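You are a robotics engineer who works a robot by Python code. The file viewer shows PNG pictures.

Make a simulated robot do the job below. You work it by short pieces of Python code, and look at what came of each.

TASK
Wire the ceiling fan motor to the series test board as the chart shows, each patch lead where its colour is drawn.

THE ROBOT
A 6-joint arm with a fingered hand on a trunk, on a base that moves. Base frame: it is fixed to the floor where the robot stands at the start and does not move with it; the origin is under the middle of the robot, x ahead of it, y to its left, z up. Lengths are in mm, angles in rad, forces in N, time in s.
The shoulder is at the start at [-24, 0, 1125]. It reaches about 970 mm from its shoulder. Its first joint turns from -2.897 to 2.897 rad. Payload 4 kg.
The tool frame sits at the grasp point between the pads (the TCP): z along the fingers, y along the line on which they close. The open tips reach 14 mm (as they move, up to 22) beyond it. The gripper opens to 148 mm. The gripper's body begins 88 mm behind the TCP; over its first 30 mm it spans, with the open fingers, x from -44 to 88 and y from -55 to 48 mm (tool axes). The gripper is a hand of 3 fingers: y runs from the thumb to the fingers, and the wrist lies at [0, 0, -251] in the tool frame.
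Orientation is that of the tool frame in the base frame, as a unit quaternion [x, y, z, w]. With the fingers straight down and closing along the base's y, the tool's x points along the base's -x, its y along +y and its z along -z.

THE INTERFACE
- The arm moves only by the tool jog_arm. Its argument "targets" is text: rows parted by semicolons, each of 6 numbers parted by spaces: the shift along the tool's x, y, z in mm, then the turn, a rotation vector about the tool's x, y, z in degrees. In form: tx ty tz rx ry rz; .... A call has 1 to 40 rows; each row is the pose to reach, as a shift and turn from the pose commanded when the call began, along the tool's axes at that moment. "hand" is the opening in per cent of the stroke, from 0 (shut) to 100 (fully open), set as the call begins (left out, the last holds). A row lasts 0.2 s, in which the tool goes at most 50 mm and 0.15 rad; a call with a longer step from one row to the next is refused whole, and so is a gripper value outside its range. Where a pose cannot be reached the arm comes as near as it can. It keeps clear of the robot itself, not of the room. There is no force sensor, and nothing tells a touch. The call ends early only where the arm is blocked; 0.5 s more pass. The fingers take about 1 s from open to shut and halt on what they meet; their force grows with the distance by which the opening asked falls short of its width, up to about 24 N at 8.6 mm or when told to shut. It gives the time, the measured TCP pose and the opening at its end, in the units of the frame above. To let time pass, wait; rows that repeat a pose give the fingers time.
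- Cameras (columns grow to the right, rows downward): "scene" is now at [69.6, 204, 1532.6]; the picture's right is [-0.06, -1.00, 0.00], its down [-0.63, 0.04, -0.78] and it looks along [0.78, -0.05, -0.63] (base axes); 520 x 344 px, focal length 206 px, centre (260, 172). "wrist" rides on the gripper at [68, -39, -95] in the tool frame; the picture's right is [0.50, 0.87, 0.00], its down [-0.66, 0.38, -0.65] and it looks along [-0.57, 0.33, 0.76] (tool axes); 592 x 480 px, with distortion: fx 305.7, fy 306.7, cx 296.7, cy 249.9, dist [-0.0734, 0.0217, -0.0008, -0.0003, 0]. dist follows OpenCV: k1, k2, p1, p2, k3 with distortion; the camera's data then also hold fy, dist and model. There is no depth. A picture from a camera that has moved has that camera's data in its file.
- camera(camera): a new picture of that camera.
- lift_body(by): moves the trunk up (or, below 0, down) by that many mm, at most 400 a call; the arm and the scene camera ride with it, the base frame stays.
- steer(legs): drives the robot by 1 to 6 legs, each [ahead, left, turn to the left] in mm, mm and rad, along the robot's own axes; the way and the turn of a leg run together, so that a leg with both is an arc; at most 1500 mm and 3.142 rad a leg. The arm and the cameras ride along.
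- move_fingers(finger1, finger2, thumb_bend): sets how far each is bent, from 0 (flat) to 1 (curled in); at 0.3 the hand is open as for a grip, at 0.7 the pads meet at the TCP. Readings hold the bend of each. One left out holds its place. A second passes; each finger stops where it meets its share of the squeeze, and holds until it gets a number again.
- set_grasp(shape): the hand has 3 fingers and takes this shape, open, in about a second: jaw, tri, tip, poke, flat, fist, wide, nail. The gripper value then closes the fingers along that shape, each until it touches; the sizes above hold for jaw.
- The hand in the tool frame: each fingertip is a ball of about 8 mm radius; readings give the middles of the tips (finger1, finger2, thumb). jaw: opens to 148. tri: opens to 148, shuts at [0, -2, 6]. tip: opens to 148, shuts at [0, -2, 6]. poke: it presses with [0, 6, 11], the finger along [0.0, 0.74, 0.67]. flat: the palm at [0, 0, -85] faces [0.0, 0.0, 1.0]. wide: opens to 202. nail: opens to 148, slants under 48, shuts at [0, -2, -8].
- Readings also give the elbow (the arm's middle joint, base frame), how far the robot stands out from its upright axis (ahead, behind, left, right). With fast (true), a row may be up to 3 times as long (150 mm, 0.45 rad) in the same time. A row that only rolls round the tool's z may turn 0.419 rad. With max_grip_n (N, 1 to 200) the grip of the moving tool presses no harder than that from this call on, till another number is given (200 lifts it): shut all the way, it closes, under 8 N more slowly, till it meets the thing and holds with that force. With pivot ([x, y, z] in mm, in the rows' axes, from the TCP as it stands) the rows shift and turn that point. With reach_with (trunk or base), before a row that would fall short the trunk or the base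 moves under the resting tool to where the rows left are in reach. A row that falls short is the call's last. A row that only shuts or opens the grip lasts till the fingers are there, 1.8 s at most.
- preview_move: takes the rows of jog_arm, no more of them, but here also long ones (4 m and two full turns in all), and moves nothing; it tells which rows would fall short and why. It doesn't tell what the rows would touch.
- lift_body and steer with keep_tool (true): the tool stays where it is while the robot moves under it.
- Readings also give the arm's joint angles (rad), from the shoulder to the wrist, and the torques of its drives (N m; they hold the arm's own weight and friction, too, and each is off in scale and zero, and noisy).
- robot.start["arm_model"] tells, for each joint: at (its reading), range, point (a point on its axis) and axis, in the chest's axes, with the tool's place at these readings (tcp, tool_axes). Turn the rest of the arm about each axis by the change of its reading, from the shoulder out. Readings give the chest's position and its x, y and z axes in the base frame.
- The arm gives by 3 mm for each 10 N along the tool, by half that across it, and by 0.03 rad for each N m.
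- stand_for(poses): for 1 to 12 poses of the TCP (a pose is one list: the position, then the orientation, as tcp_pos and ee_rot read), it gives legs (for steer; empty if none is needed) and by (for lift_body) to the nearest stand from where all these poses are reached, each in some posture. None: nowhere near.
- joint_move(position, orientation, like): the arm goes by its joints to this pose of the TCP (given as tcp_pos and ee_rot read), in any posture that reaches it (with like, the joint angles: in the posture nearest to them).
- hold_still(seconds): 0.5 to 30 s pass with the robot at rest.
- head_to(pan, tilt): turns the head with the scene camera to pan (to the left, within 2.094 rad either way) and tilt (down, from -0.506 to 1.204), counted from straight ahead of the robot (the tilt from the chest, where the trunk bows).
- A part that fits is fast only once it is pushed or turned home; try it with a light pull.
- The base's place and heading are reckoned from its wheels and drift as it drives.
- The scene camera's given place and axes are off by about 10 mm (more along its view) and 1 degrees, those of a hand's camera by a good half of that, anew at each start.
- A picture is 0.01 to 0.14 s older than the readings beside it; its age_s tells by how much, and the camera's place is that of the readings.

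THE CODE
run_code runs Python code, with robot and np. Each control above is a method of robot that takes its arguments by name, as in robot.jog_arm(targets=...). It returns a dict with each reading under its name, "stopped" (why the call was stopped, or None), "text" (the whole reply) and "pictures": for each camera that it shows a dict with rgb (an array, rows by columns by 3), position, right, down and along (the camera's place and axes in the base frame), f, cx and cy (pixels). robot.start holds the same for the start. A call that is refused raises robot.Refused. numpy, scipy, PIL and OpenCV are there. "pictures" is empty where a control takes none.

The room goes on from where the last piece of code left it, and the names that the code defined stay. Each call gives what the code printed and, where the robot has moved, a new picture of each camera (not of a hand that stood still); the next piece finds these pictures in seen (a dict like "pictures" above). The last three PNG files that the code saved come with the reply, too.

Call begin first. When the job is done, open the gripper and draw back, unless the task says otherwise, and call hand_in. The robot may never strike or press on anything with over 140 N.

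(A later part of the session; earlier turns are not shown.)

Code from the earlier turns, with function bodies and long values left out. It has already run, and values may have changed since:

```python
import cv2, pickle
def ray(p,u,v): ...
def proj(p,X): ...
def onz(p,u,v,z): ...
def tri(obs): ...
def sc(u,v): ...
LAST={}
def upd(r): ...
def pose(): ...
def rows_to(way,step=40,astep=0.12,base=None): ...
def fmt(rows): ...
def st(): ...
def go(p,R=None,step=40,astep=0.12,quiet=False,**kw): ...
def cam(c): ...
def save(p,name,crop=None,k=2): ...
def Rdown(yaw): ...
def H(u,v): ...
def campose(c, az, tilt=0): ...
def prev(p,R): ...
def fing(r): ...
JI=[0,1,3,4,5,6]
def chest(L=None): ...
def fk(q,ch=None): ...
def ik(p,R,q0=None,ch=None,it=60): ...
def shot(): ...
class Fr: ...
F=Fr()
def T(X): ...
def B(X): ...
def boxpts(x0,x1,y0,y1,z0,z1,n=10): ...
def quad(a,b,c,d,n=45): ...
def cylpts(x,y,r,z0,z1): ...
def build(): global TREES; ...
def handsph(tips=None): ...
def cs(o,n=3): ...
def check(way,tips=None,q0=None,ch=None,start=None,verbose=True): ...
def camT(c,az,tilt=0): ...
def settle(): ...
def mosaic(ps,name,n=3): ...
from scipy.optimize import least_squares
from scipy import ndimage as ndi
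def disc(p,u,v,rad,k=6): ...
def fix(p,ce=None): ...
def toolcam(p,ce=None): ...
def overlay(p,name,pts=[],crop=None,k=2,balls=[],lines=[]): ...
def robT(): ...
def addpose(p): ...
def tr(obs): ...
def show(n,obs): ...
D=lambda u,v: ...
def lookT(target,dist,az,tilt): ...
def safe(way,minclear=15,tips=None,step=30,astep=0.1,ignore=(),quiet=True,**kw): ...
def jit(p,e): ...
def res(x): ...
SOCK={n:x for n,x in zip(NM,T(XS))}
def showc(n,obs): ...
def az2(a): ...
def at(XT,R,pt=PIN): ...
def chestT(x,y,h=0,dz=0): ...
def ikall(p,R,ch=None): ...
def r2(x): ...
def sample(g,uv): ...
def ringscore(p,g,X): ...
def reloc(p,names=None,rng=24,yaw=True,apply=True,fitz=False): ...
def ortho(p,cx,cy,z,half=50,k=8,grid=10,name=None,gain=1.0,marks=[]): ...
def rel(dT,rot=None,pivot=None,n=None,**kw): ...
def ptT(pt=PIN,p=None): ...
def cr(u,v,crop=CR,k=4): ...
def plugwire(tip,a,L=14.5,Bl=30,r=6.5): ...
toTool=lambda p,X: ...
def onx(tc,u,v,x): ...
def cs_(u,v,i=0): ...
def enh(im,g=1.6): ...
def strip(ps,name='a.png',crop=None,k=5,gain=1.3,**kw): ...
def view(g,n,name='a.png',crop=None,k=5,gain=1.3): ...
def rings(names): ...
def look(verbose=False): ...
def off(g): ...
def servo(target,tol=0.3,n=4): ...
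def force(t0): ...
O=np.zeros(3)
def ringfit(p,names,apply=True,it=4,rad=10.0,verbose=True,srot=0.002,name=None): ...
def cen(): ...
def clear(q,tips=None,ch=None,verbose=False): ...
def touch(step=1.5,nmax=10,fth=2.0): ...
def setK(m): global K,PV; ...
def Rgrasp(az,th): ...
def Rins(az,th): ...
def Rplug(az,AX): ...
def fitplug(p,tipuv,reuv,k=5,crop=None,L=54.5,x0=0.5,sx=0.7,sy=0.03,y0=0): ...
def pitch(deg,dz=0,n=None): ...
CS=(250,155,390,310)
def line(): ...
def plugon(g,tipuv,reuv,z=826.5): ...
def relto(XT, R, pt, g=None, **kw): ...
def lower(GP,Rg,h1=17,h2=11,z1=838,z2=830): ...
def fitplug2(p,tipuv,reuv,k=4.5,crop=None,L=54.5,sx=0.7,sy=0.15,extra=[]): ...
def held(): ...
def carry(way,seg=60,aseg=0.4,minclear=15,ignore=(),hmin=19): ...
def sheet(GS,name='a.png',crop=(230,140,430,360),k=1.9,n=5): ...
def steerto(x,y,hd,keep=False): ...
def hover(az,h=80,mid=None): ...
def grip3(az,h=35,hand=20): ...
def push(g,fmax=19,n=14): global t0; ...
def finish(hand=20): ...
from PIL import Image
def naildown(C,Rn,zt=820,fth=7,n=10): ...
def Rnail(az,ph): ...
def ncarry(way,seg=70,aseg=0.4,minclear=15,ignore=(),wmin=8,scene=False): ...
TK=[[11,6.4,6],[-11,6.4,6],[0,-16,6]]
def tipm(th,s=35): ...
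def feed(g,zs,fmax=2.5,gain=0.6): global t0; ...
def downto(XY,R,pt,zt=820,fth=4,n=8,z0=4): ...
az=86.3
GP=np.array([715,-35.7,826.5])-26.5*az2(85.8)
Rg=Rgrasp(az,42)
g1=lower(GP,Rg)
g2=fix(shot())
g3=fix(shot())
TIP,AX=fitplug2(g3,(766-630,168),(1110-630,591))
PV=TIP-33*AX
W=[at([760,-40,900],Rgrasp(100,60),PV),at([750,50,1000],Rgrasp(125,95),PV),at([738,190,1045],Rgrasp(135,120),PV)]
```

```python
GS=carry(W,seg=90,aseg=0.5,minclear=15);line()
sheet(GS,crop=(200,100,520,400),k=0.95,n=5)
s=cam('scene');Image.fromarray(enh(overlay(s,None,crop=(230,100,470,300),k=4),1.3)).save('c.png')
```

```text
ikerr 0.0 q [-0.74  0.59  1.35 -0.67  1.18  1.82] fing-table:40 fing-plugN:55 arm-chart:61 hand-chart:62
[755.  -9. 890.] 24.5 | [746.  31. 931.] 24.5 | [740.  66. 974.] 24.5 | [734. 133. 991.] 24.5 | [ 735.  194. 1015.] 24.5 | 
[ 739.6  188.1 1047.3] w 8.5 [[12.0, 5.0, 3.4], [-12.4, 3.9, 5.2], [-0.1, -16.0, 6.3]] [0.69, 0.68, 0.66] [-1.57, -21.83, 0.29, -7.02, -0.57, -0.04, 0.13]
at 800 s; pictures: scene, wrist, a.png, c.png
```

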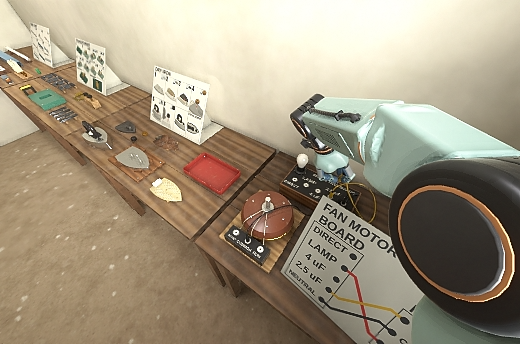

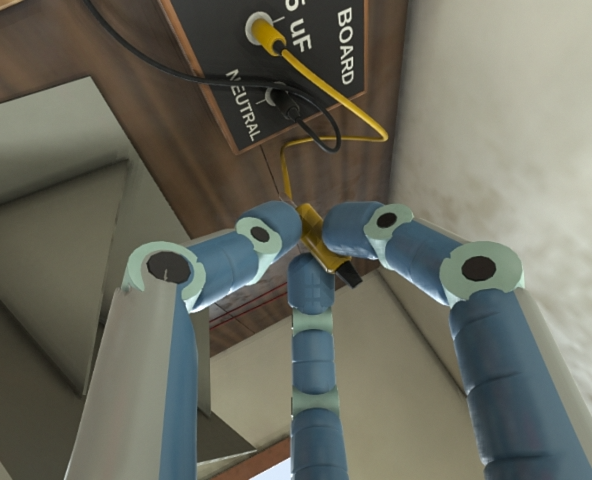

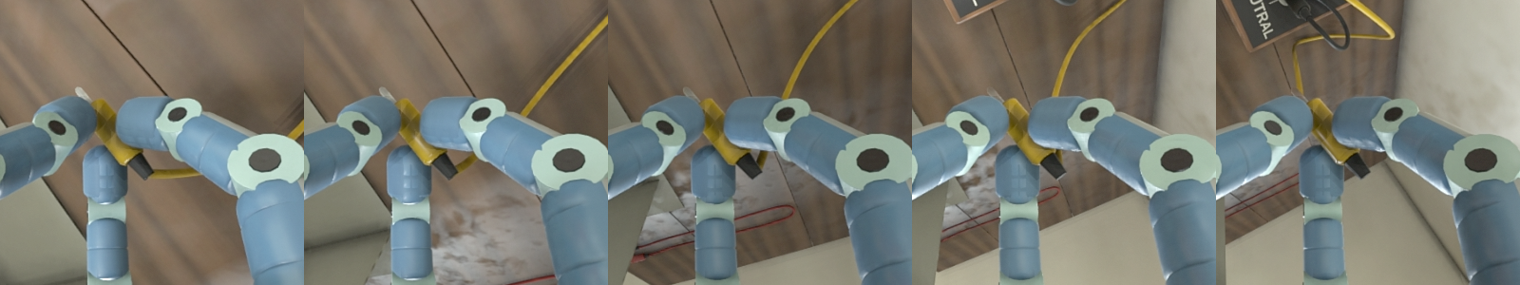

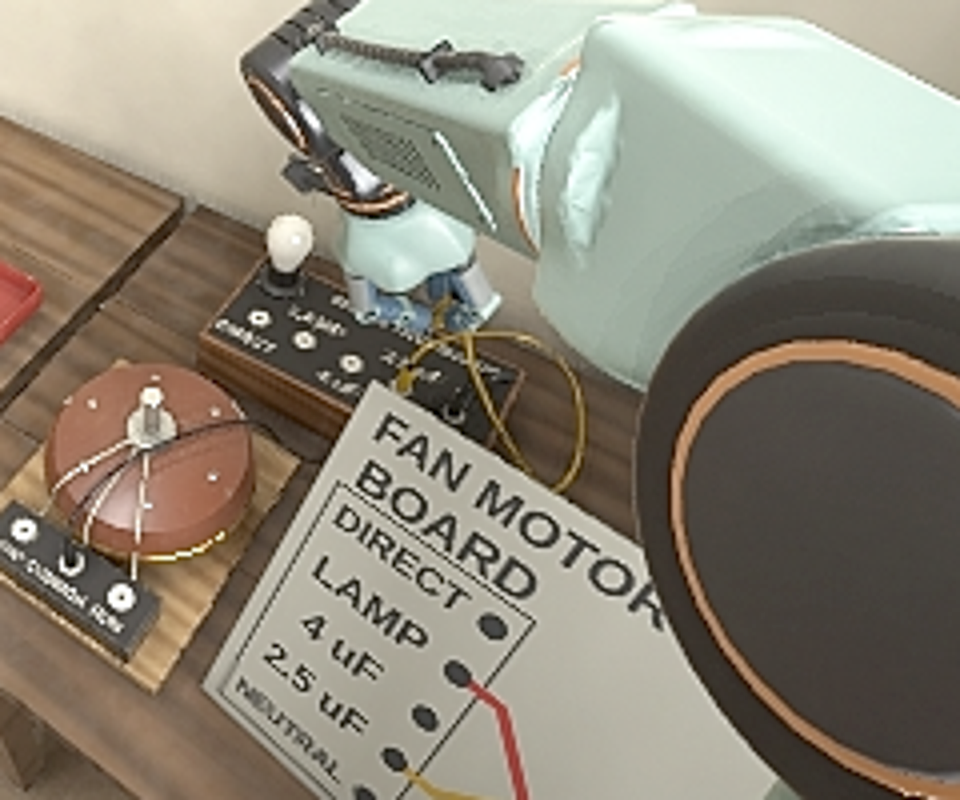

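```python
W=[at([745,170,1200],Rins(-45,50),PV),at([760,160,1380],Rins(-40,62),PV)]
GS=carry([at([742,180,1120],Rins(-45,42),PV)],seg=100)
steerto(215,150,0,keep=True);upd(robot.head_to(pan=-0.05,tilt=0.6));print(held())
GS+=carry(W,seg=100,minclear=20);settle()
sheet(GS,crop=(200,100,520,400),k=0.95,n=5)
s=cam('scene');Image.fromarray(enh(overlay(s,None,crop=(160,40,400,300),k=4),1.3)).save('c.png')
```

```text
ikerr 0.0 q [-0.81  0.54  1.32 -0.86  1.33  1.88] fing-chart:78 hand-chart:87 fing-plugY:102 fing-plugN:112
[ 741.  182. 1086.] 24.5 | 
(array([216.368, 148.977]), np.float64(0.05119491430732381)) None
24.491018761987014
ikerr 0.0 q [-0.44 -0.03  1.58 -1.13  1.15  1.45] fing-chart:97 hand-chart:127 fing-plugY:159 fing-plugN:162
[ 748.  169. 1168.] 24.5 | [ 758.  161. 1257.] 24.5 | [ 770.  153. 1348.] 24.5 |
at 815 s; pictures: scene, wrist, a.png, c.png
```

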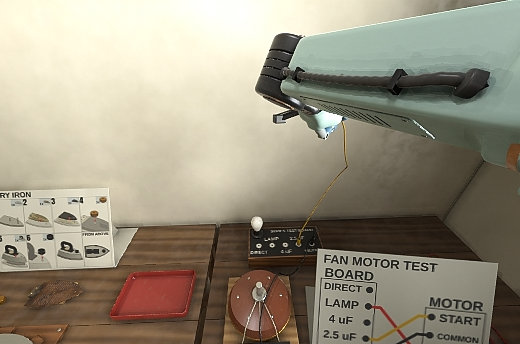

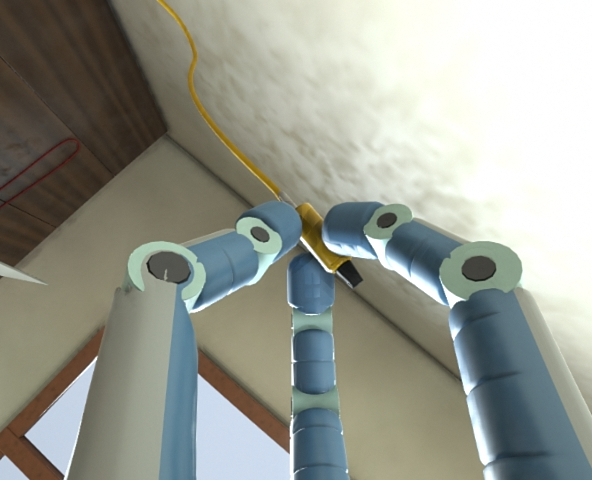

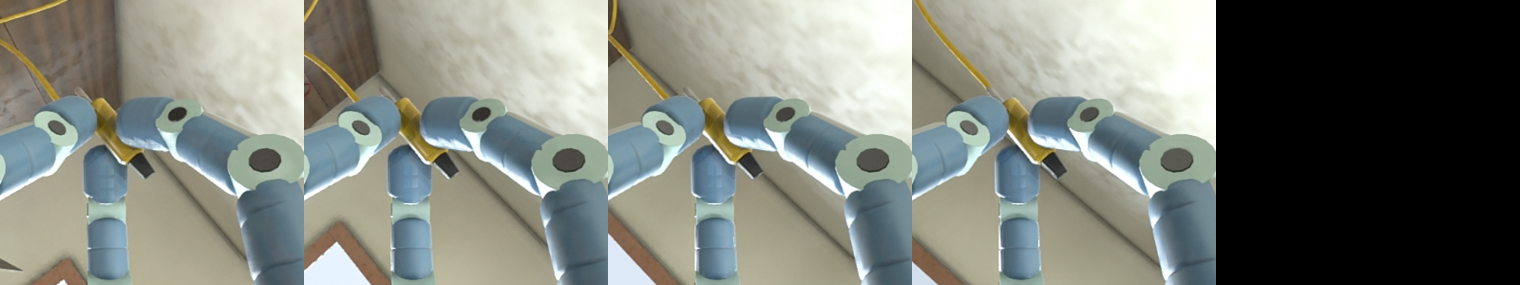

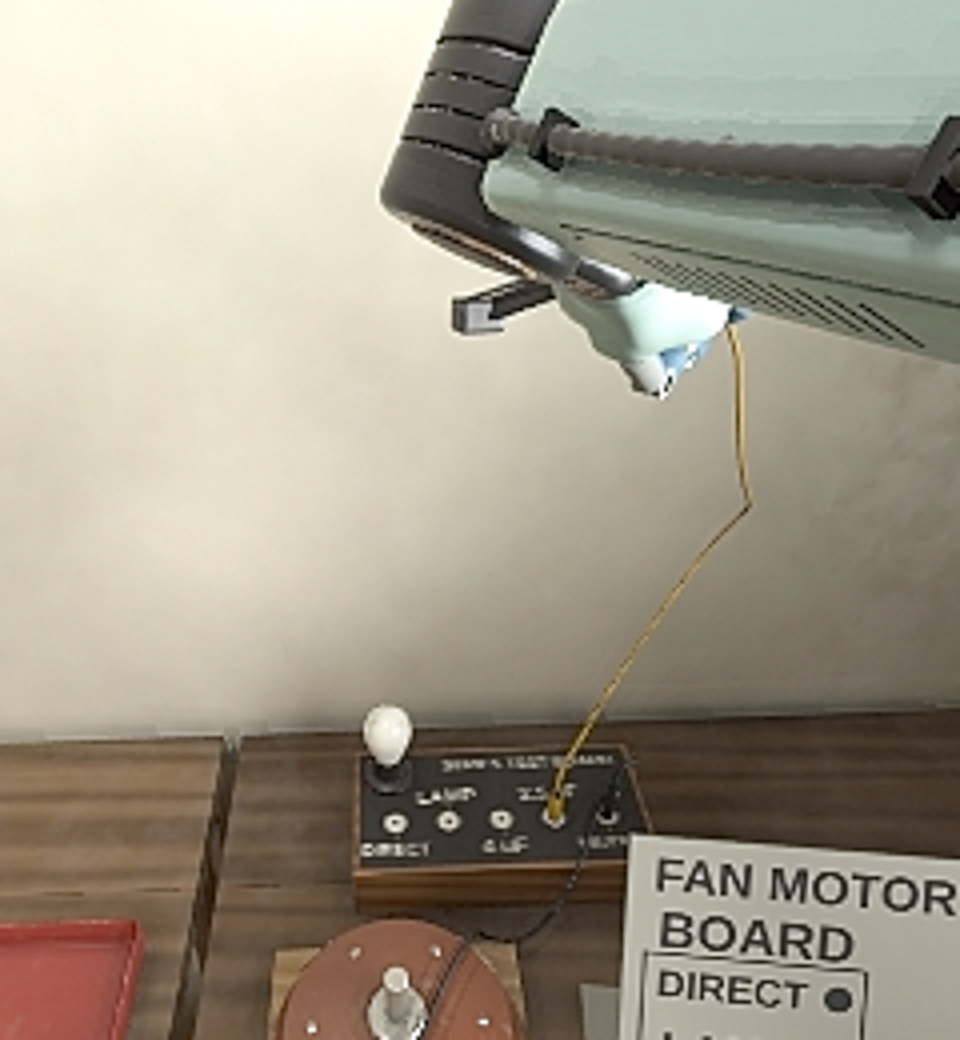

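```python
GS=carry([at([740,300,1350],Rins(-45,55),PV)],seg=100,minclear=20)
steerto(20,210,0);print(held(),ptT(PV));upd(robot.head_to(pan=-0.1,tilt=0.65));SS=[cam('scene')]
for w in [at([495,400,1230],Rins(-45,48),PV),at([460,415,1110],Rins(-45,44),PV),at([455,415,1010],Rins(-45,44),PV)]:
    GS+=carry([w],seg=130,minclear=20);SS.append(cam('scene'))
sheet(GS,crop=(200,100,520,400),k=0.95,n=5);sheet(SS,name='c.png',crop=(130,60,400,300),k=2.2,n=2)
```

```text
ikerr 0.0 q [-0.72  0.2   1.3  -1.05  1.5   1.56] fing-backwall:185 hand-backwall:224 fing-chart:279 arm-table:291
[ 758.  226. 1333.] 24.5 | [ 746.  296. 1319.] 24.5 | 
(array([ 22.499, 209.517]), np.float64(-0.2925797627711688)) None
24.491018761987014 [ 543.951  359.03  1351.675]
ikerr 0.0 q [-0.8   0.2   1.59 -0.96  1.39  1.83] fing-motor:259 fing-chart:277 fing-plugC:297 hand-motor:341
[ 524.  378. 1257.] 24.5 | [ 497.  399. 1197.] 23.5 | 
ikerr 0.0 q [-0.83  0.27  1.82 -0.95  1.21  2.08] fing-motor:186 fing-plugC:187 fing-chart:257 fing-table:269
[ 463.  415. 1078.] 23.5 | 
ikerr 0.0 q [-0.81  0.42  1.93 -1.05  1.07  2.31] fing-plugC:101 fing-motor:110 fing-table:169 hand-plugC:186
[454. 415. 975.] 23.5 |
at 829 s; pictures: scene, wrist, a.png, c.png
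```

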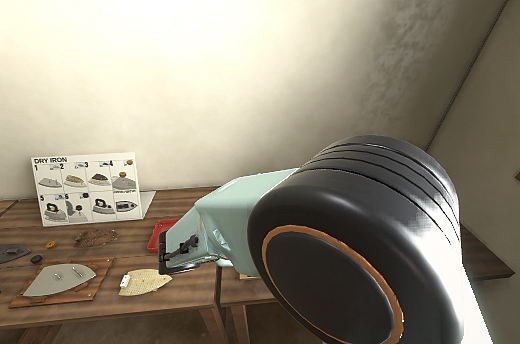

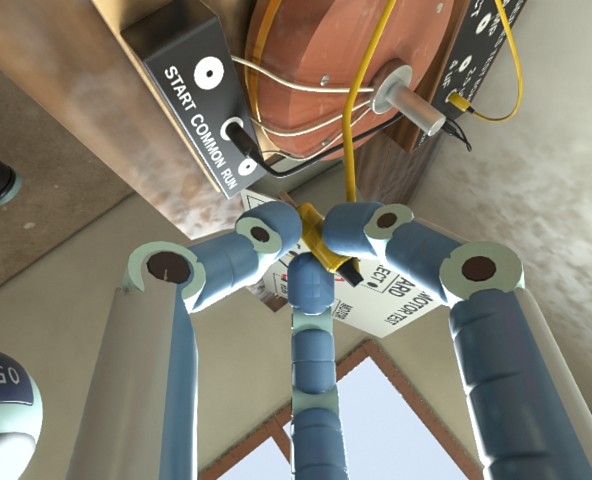

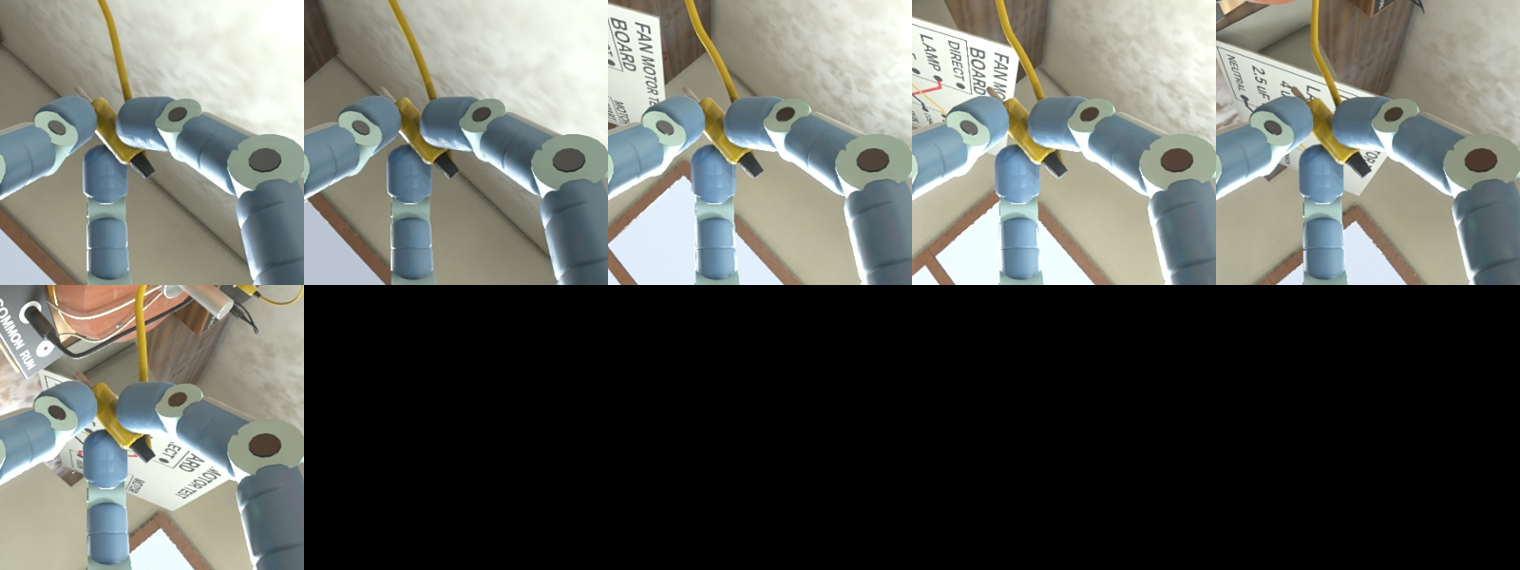

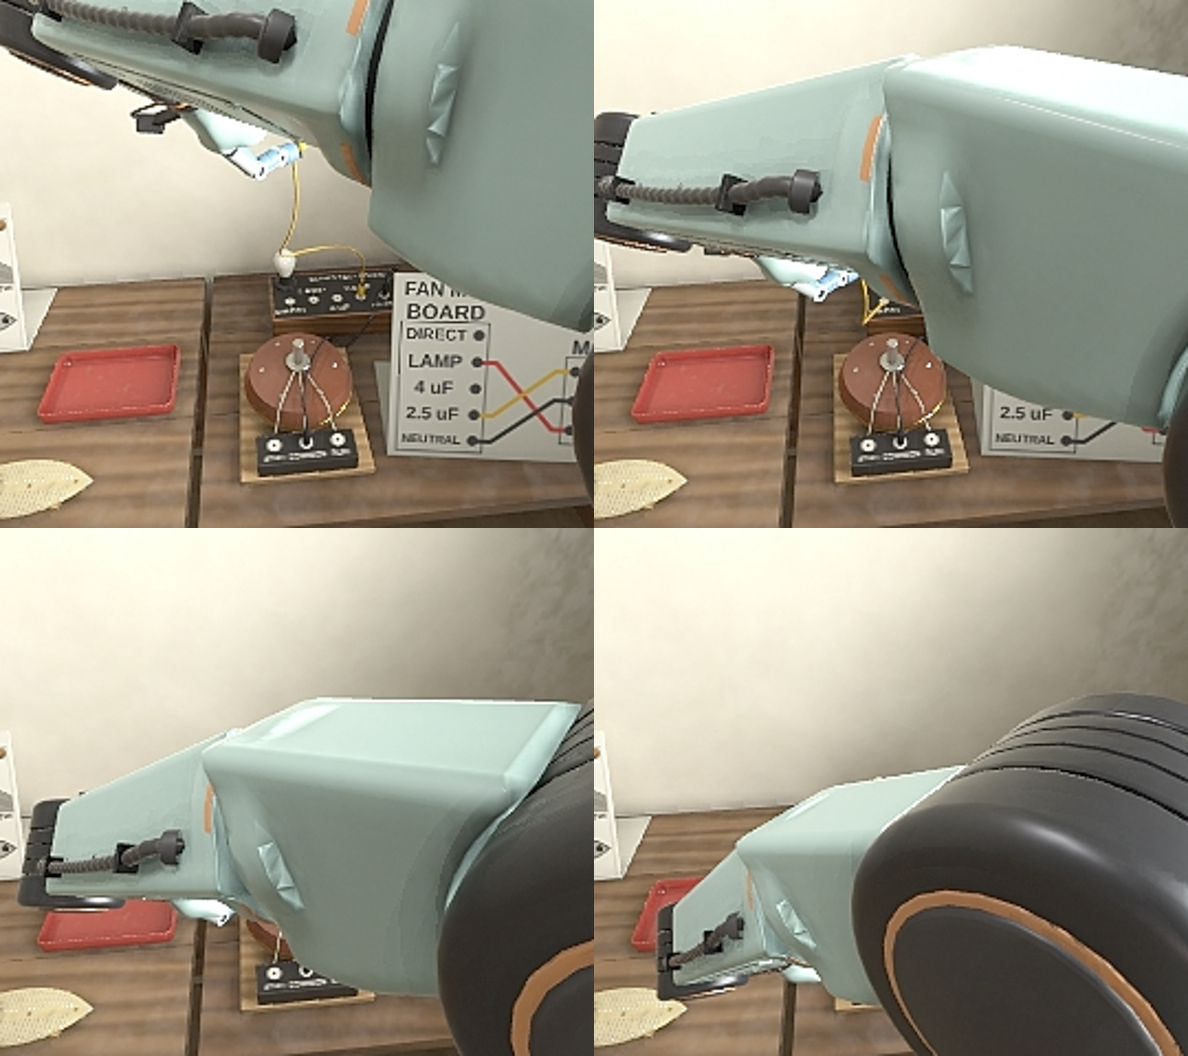

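```python
RN=['START','RUN'];N_='START';settle();g=fix(shot());reloc(g,names=['START','RUN','COMMON'],yaw=False);ringfit(g,RN)
Ri=Rplug(-45,AX);check([at(SOCK[N_]+[0,0,30],Ri,TIP)]);relto(SOCK[N_]+[-6,3,60],Ri,TIP,g);settle();g=look(True);relto(SOCK[N_]+[0,0,25],Ri,TIP,g);settle();g=look(True);print(off(g),held())
Image.fromarray(enh(np.hstack([overlay(g,None,crop=CS,k=4.5),overlay(g,None,crop=CS,k=4.5,lines=plugwire(g['tcp']+g['R'].apply(TIP),g['R'].apply(AX)))]),1.5)).save('a.png')
```

```text
reloc ['START', 'RUN'] shift [ 0.18 -0.08  0.  ] yaw -0.00 rms 0.44 px
ringfit n 120 shift [0.12 0.33 0.72] rot [ 0.05  0.   -0.07] med 0.38 px
ikerr 0.0 q [-0.75  0.58  1.91 -1.14  0.98  2.4 ] fing-plugC:35 fing-motor:40 fing-table:93 hand-motor:114
ringfit n 97 shift [ 0.3  -1.51  0.57] rot [ 0.07  0.01 -0.06] med 0.42 px
ringfit n 66 shift [0.38 3.69 0.86] rot [ 0.01 -0.   -0.01] med 0.18 px
[-0.007 -2.153 23.227] 23.46167086973986
at 832 s; pictures: scene, wrist, a.png
```

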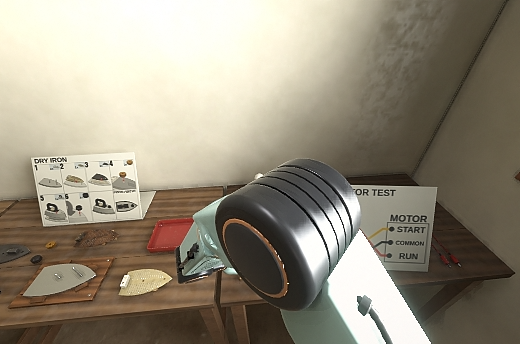

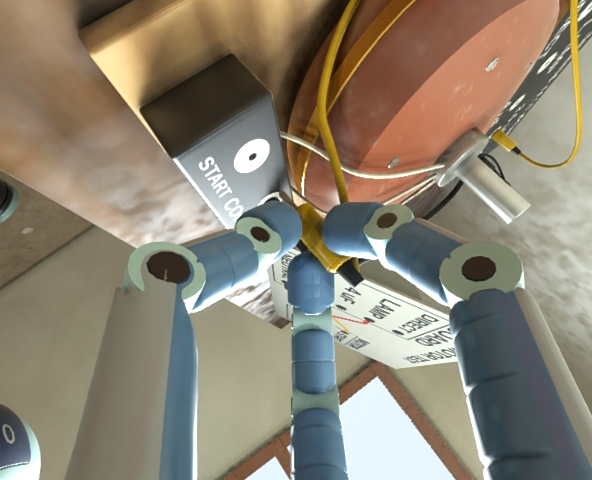

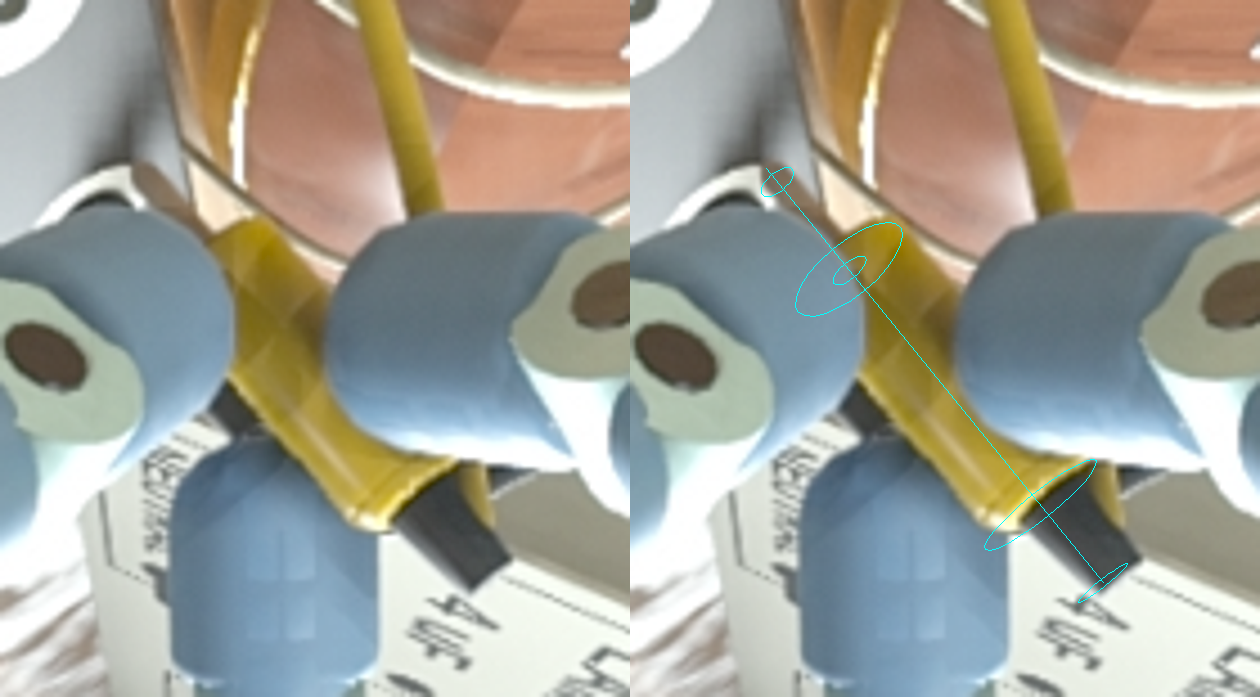

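```python
TIP,AX=fitplug2(g,(137,165),(491,578));PV=TIP-33*AX
def texref(p,names,x0,x1,y0,y1,z,step=0.3):
    ft=F.t.copy();ringfit(p,names);ringfit(p,names)
    X,Y=np.meshgrid(np.arange(x0,x1,step),np.arange(y0,y1,step),indexing='ij');P=np.stack([X.ravel(),Y.ravel(),np.full(X.size,z)],1)
    im=sample(p['rgb'].astype(np.float32).mean(2),proj(p,B(P))).reshape(X.shape);print('ref F.t',F.t);F.t=ft
    return dict(P=P,im=im,shape=X.shape)
def hp(im,m,s1=1.5,s2=8):
    w=m.astype(float);a=np.where(m,im,0);f=lambda s:ndi.gaussian_filter(a,s)/np.maximum(ndi.gaussian_filter(w,s),1e-3)
    h=f(s1)-f(s2);return h/np.sqrt(ndi.gaussian_filter(h*h*w,10)/np.maximum(ndi.gaussian_filter(w,10),1e-3)+60)
def fingmask(p):
    r=p['rgb'].astype(int);m=(r[...,2]-r[...,0]>22);m[:185]=False;m=ndi.binary_opening(m,iterations=2);m[250:]=True;return ndi.binary_dilation(m,iterations=4)
def texfit(p,ref,apply=True,verbose=True,name=None):
    gi=p['rgb'].astype(np.float32).mean(2);PB=B(ref['P']);uv=proj(p,PB);fm=fingmask(p).astype(np.float32)
    m=(np.nan_to_num(sample(fm,uv),nan=1)<0.01).reshape(ref['shape'])&~np.isnan(ref['im']);m=ndi.binary_erosion(m,iterations=4);R0=hp(np.nan_to_num(ref['im']),m)
    def cur(x): return np.nan_to_num(sample(gi,proj(p,PB+x))).reshape(ref['shape'])
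    def rs(x): return (hp(cur(x),m)-R0)[m][::3]
    d=B(ref['P'].mean(0))-p['position'];d/=np.linalg.norm(d)
    s=least_squares(rs,np.zeros(3)+1e-2,diff_step=None,x_scale=1,loss='soft_l1',f_scale=0.5,jac=lambda x:np.stack([(rs(x+e*0.1)-rs(x-e*0.1))/0.2 for e in np.eye(3)],1),max_nfev=25)
    if verbose: print('texfit',F.R.inv().apply(s.x).round(2),'rms %.2f'%np.sqrt((s.fun**2).mean()),'n',m.sum())
    if name: Image.fromarray(np.clip(np.hstack([ref['im'],cur(s.x),128+50*R0*m,128+50*hp(cur(s.x),m)*m]),0,255).astype(np.uint8)[::-1,::-1]).resize((ref['shape'][1]*8,ref['shape'][0]*2)).save(name)
    if apply: F.t=F.t+s.x
    return s.x
refS=texref(GS[-1],['START','RUN'],442,498,368,432,870.5);print(F.t)
texfit(g,refS,name='a.png');print(F.t,off(g));texfit(g,refS);ringfit(g,['START'],apply=False)
```

```text
tip [  0.992 -18.107  32.523] axis [ 0.017 -0.704  0.71 ] theta 44.7 skew 1.0 res [ 0.   0.  -0.  -0.  -0.   0.1] dist [12.3 12.3 17. ] pinch 36.1 from tip
ringfit n 120 shift [-0.84 -1.8  -1.01] rot [ 0.07  0.02 -0.07] med 0.32 px
ringfit n 120 shift [ 0.03 -0.14 -0.17] rot [ 0.06  0.01 -0.07] med 0.36 px
ref F.t [4.513 0.401 0.974]
[4.693 2.496 2.15 ]
texfit [ 0.41 -2.8  -2.3 ] rms 0.51 n 36874
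[ 5.932 -0.049 -0.155] [-0.079  0.371 25.158]
texfit [-0.  0.  0.] rms 0.51 n 36874
ringfit n 60 shift [-0.42  2.86  2.35] rot [-0.03 -0.01  0.  ] med 0.15 px
at 832 s; pictures: a.png
```

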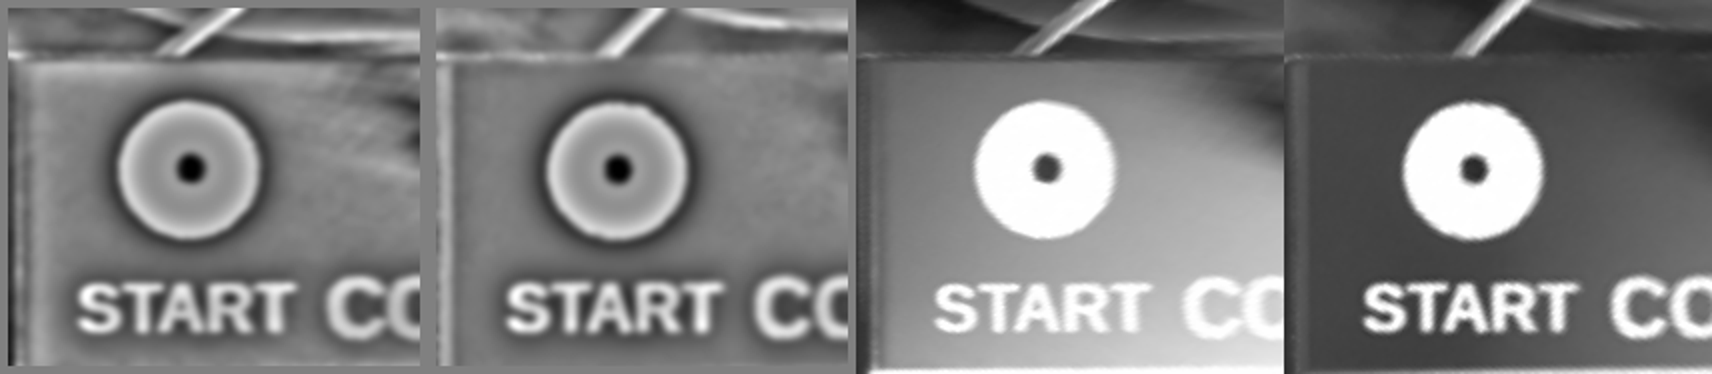

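```python
REF=refS
def look(verbose=False):
    g=fix(shot())
    if REF is not None: texfit(g,REF,verbose=verbose)
    else: ringfit(g,RN,verbose=verbose)
    return g
Ri=Rplug(-45,AX);relto(SOCK[N_]+[0,0,9],Ri,TIP,g);settle();g=look(True);print(off(g),F.t)
g=servo(np.array([0,0,3.]));view(g,N_,crop=(240,160,330,250),k=8);print(held(),F.t);texfit(g,REF,apply=False,name='b.png')
```

```text
texfit [-1.9  -0.98  0.05] rms 0.77 n 32309
[-0.482  1.398  7.753] [ 4.419 -1.557 -0.102]
servo [-0.551 -0.689  2.418]
23.46167086973986 [ 4.889 -1.781  0.214]
texfit [-0.1   0.26  0.17] rms 0.81 n 28739
at 837 s; pictures: scene, wrist, a.png, b.png
```

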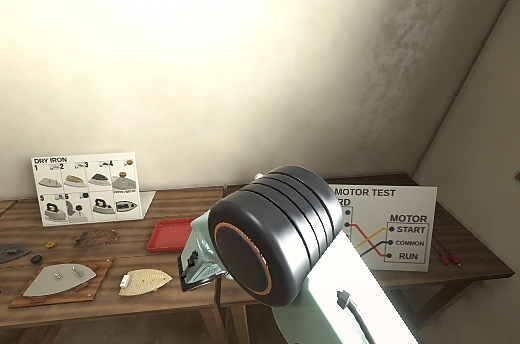

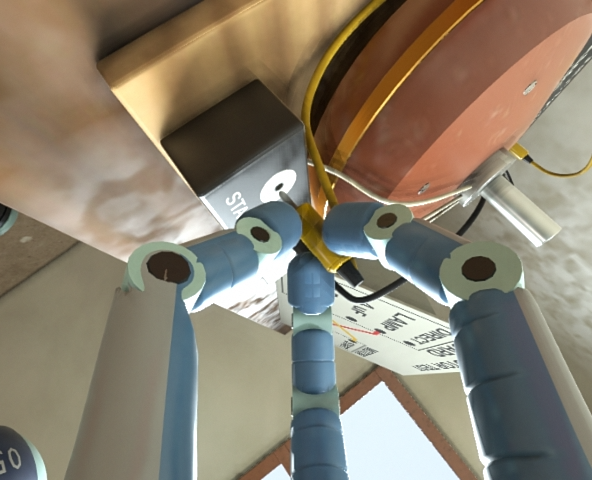

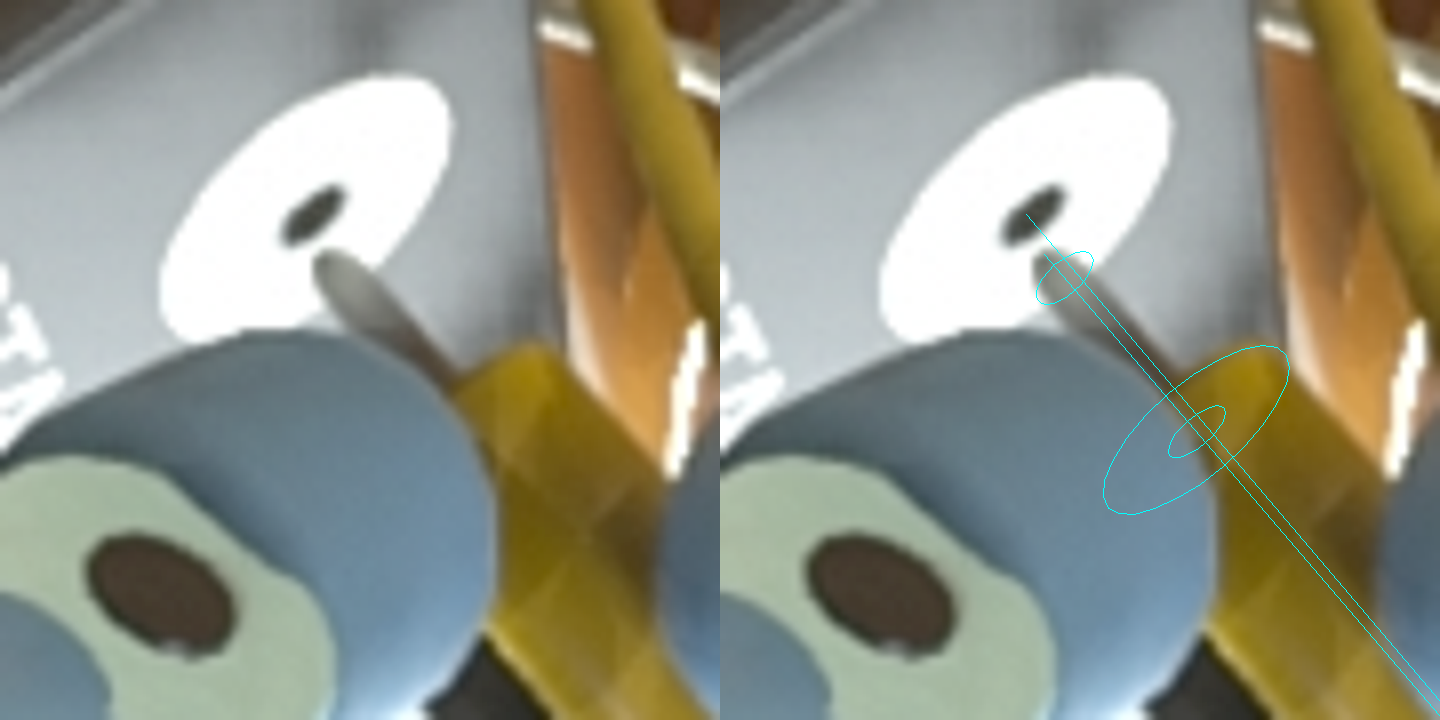

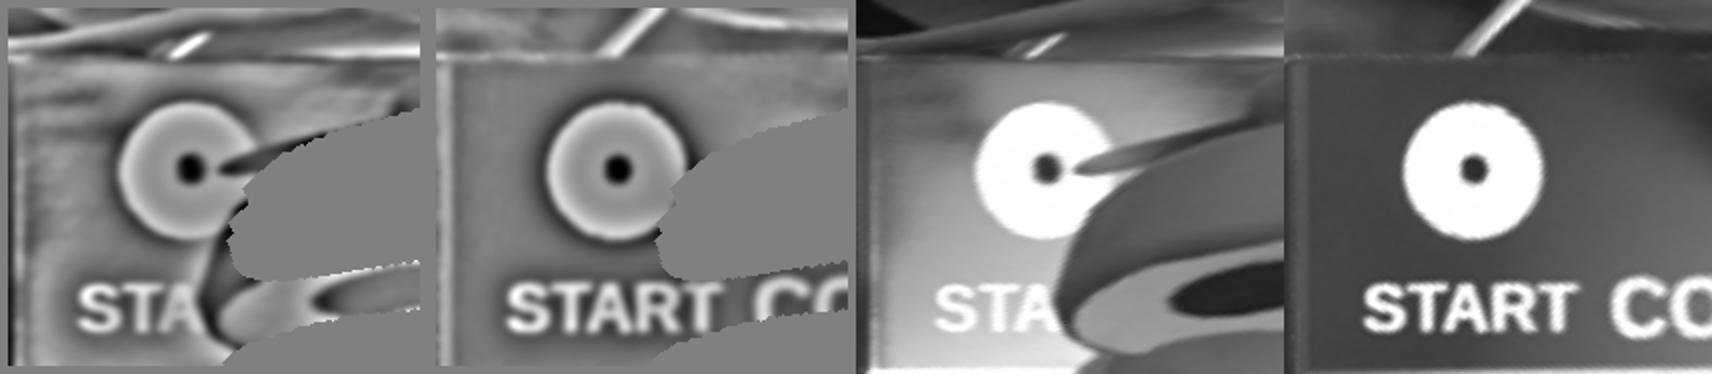

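```python
_fm=fingmask
def fingmask(p):
    m=np.zeros(p['rgb'].shape[:2],np.uint8)
    cv2.fillPoly(m,[np.array([(150,238),(190,236),(228,220),(242,208),(260,200),(278,198),(276,190),(283,188),(296,201),(312,199),(330,200),(420,200),(592,240),(592,480),(100,480)])],1)
    return ndi.binary_dilation(m>0,iterations=1)
g=look(True);print(off(g))
g,GS=feed(g,[1,-1,-2.5,-4]);print(F.t)
sheet(GS,crop=(250,165,370,300),k=4,n=3)
```

```text
texfit [-0.05 -0.17 -0.08] rms 0.67 n 20926
[-0.505 -0.519  2.495]
[-0.5  -0.28  0.6 ] [ 0.1 -0.  -0. ] 23.5
[ 0.37 -0.11 -1.17] [ 0.2 -0.2 -0.4] 23.5
[ 0.2   0.57 -2.89] [-0.1 -0.5  0.1] 23.5
[-0.42  0.69 -2.89] [ 0.  -0.1  1.2] 23.5
[ 6.081 -2.247 -0.624]
at 841 s; pictures: scene, wrist, a.png
```

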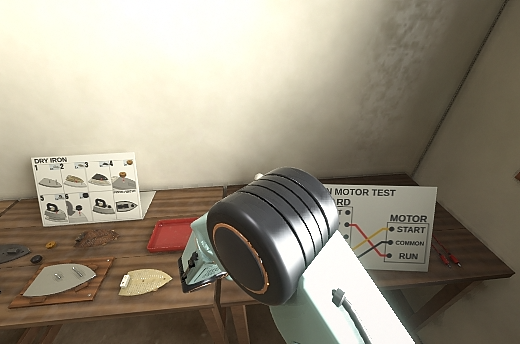

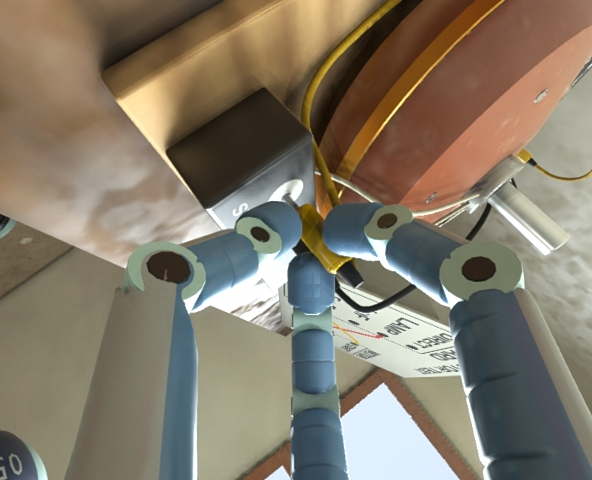

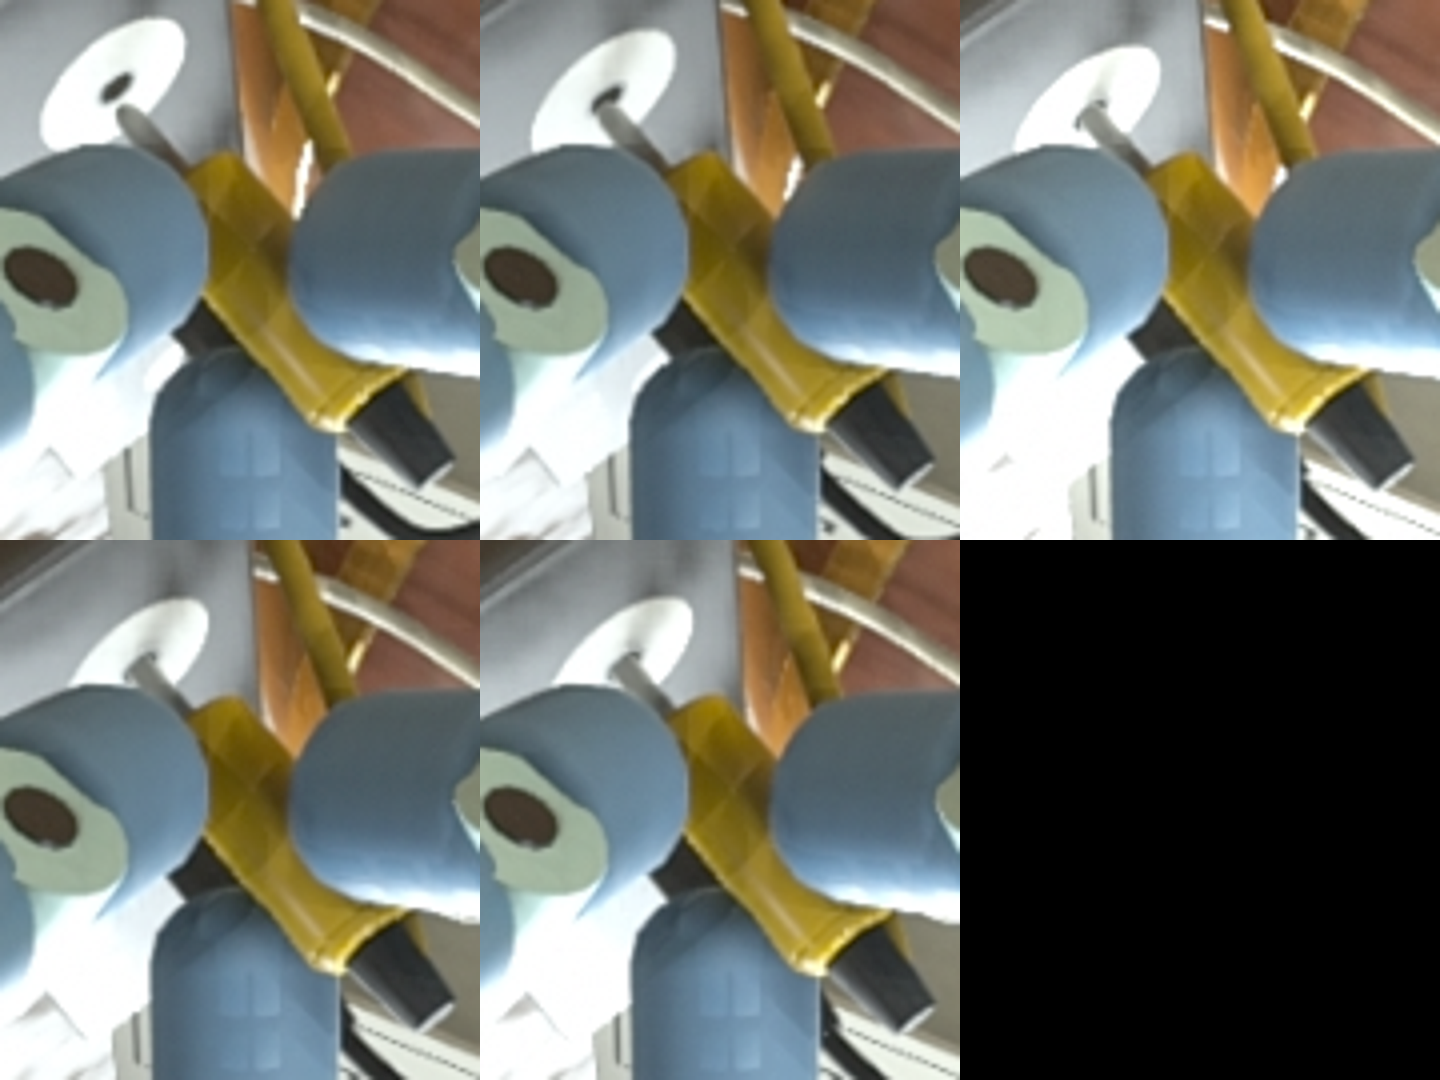

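```python
t0=np.array(LAST['joint torques']);GS=[g]
for i in range(2):
    rel([0,0,-1.4]);settle();g=look();print(off(g).round(1),force(t0),'%.1f'%held());GS.append(g)
for i in range(2):
    pitch(7,dz=-0.6);settle();g=look();e=ptT(PV,g)-SOCK[N_];print(e.round(1),force(t0),'%.1f'%held(),F.t);GS.append(g)
    if held()<19: break
    rel([-0.4*e[0],-0.4*e[1],-0.8]);settle();g=look();print((ptT(PV,g)-SOCK[N_]).round(1),force(t0),'%.1f'%held());GS.append(g)
line();sheet(GS[-6:],crop=(250,165,370,300),k=4,n=3)
```

```text
[-0.7  1.6 -4.4] [-0.1 -0.1  1.1] 24.0
[-1.1  2.2 -4.3] [-0.1 -0.1  1.5] 24.0
[-1.5  0.9 26.4] [-0.5 -0.1  1.3] 22.1 [ 4.543 -1.688 -0.018]
[-0.3  0.9 25.9] [-1.  -0.   2.4] 21.2
[ 0.3 -0.  24.5] [-1.  -0.6  2.9] 20.8 [ 5.375 -1.498  0.252]
[-8.4 21.7 38.4] [-1.4 -0.5  2.5] 20.8
[462.4 427.3 909.9] w 8.9 [[10.1, 5.9, 4.6], [-10.5, 3.6, 3.6], [-0.1, -16.0, 6.3]] [0.69, 0.69, 0.66] [-1.29, -18.0, 0.26, -4.57, -0.2, -0.02, 0.11]
at 849 s; pictures: scene, wrist, a.png
```

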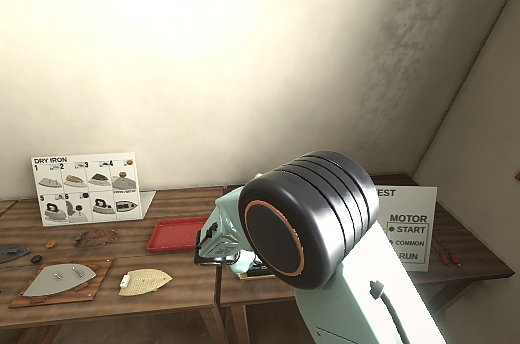

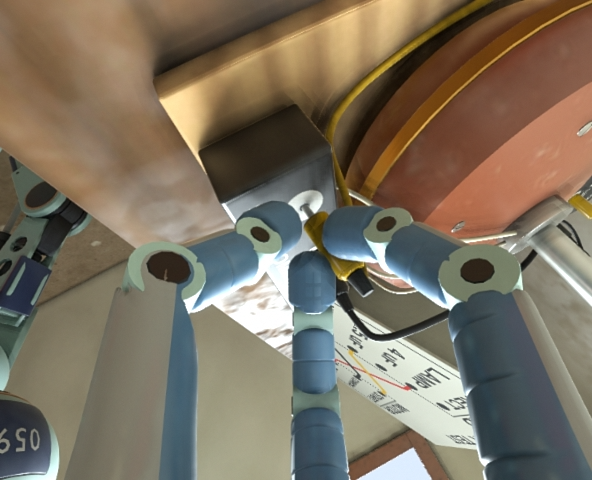

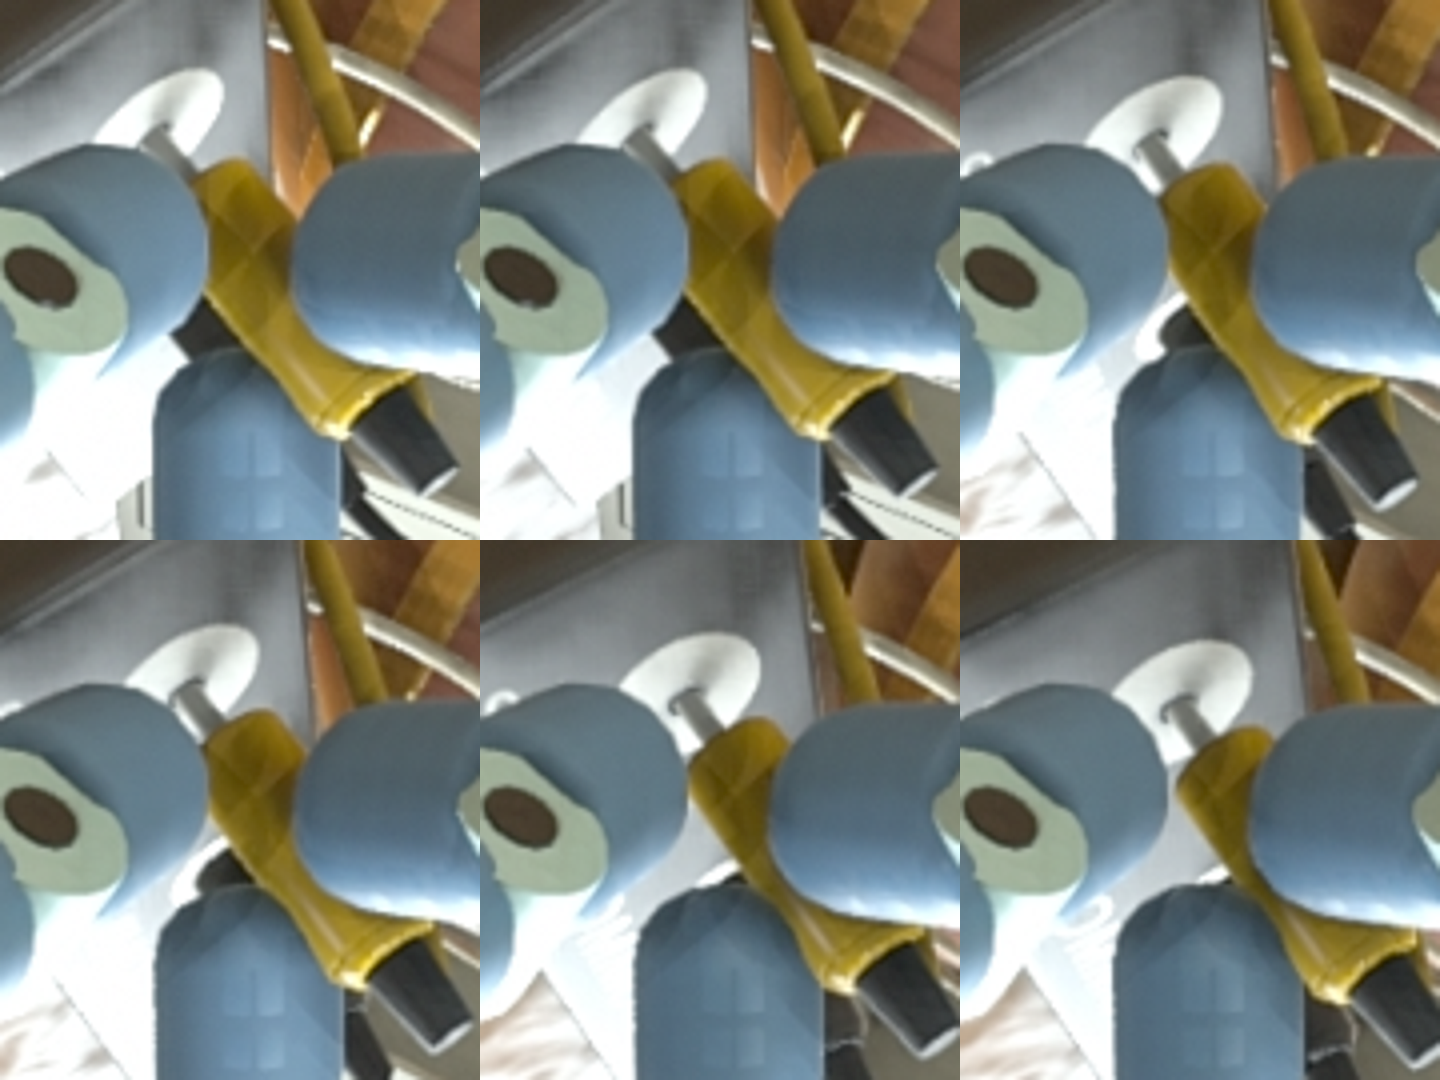

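```python
F.t=np.array([5.375,-1.498,0.252]);REF=None
upd(robot.jog_arm(targets='0 0 0 0 0 0;0 0 0 0 0 0',hand=14));settle();g0=fix(shot());line()
upd(robot.jog_arm(targets='0 0 0 0 0 0',hand=20));settle();g1=fix(shot())
ringfit(g1,['START'],apply=False)
strip([g0,g1],crop=(240,150,420,340),k=4,gain=1.0,lines=[np.array([B(SOCK[N_]),B(SOCK[N_]+[0,0,55])])])
```

```text
[471.5 407.4 893.8] w 19.7 [[11.6, 5.4, 4.7], [-13.4, 5.2, 4.2], [0.2, -18.6, 5.7]] [0.68, 0.67, 0.65] [-1.5, -19.09, 0.18, -4.96, -0.33, 0.3, 0.1]
ringfit n 60 shift [0.35 0.44 0.25] rot [-0.01 -0.01  0.  ] med 0.12 px
at 852 s; pictures: scene, wrist, a.png
```

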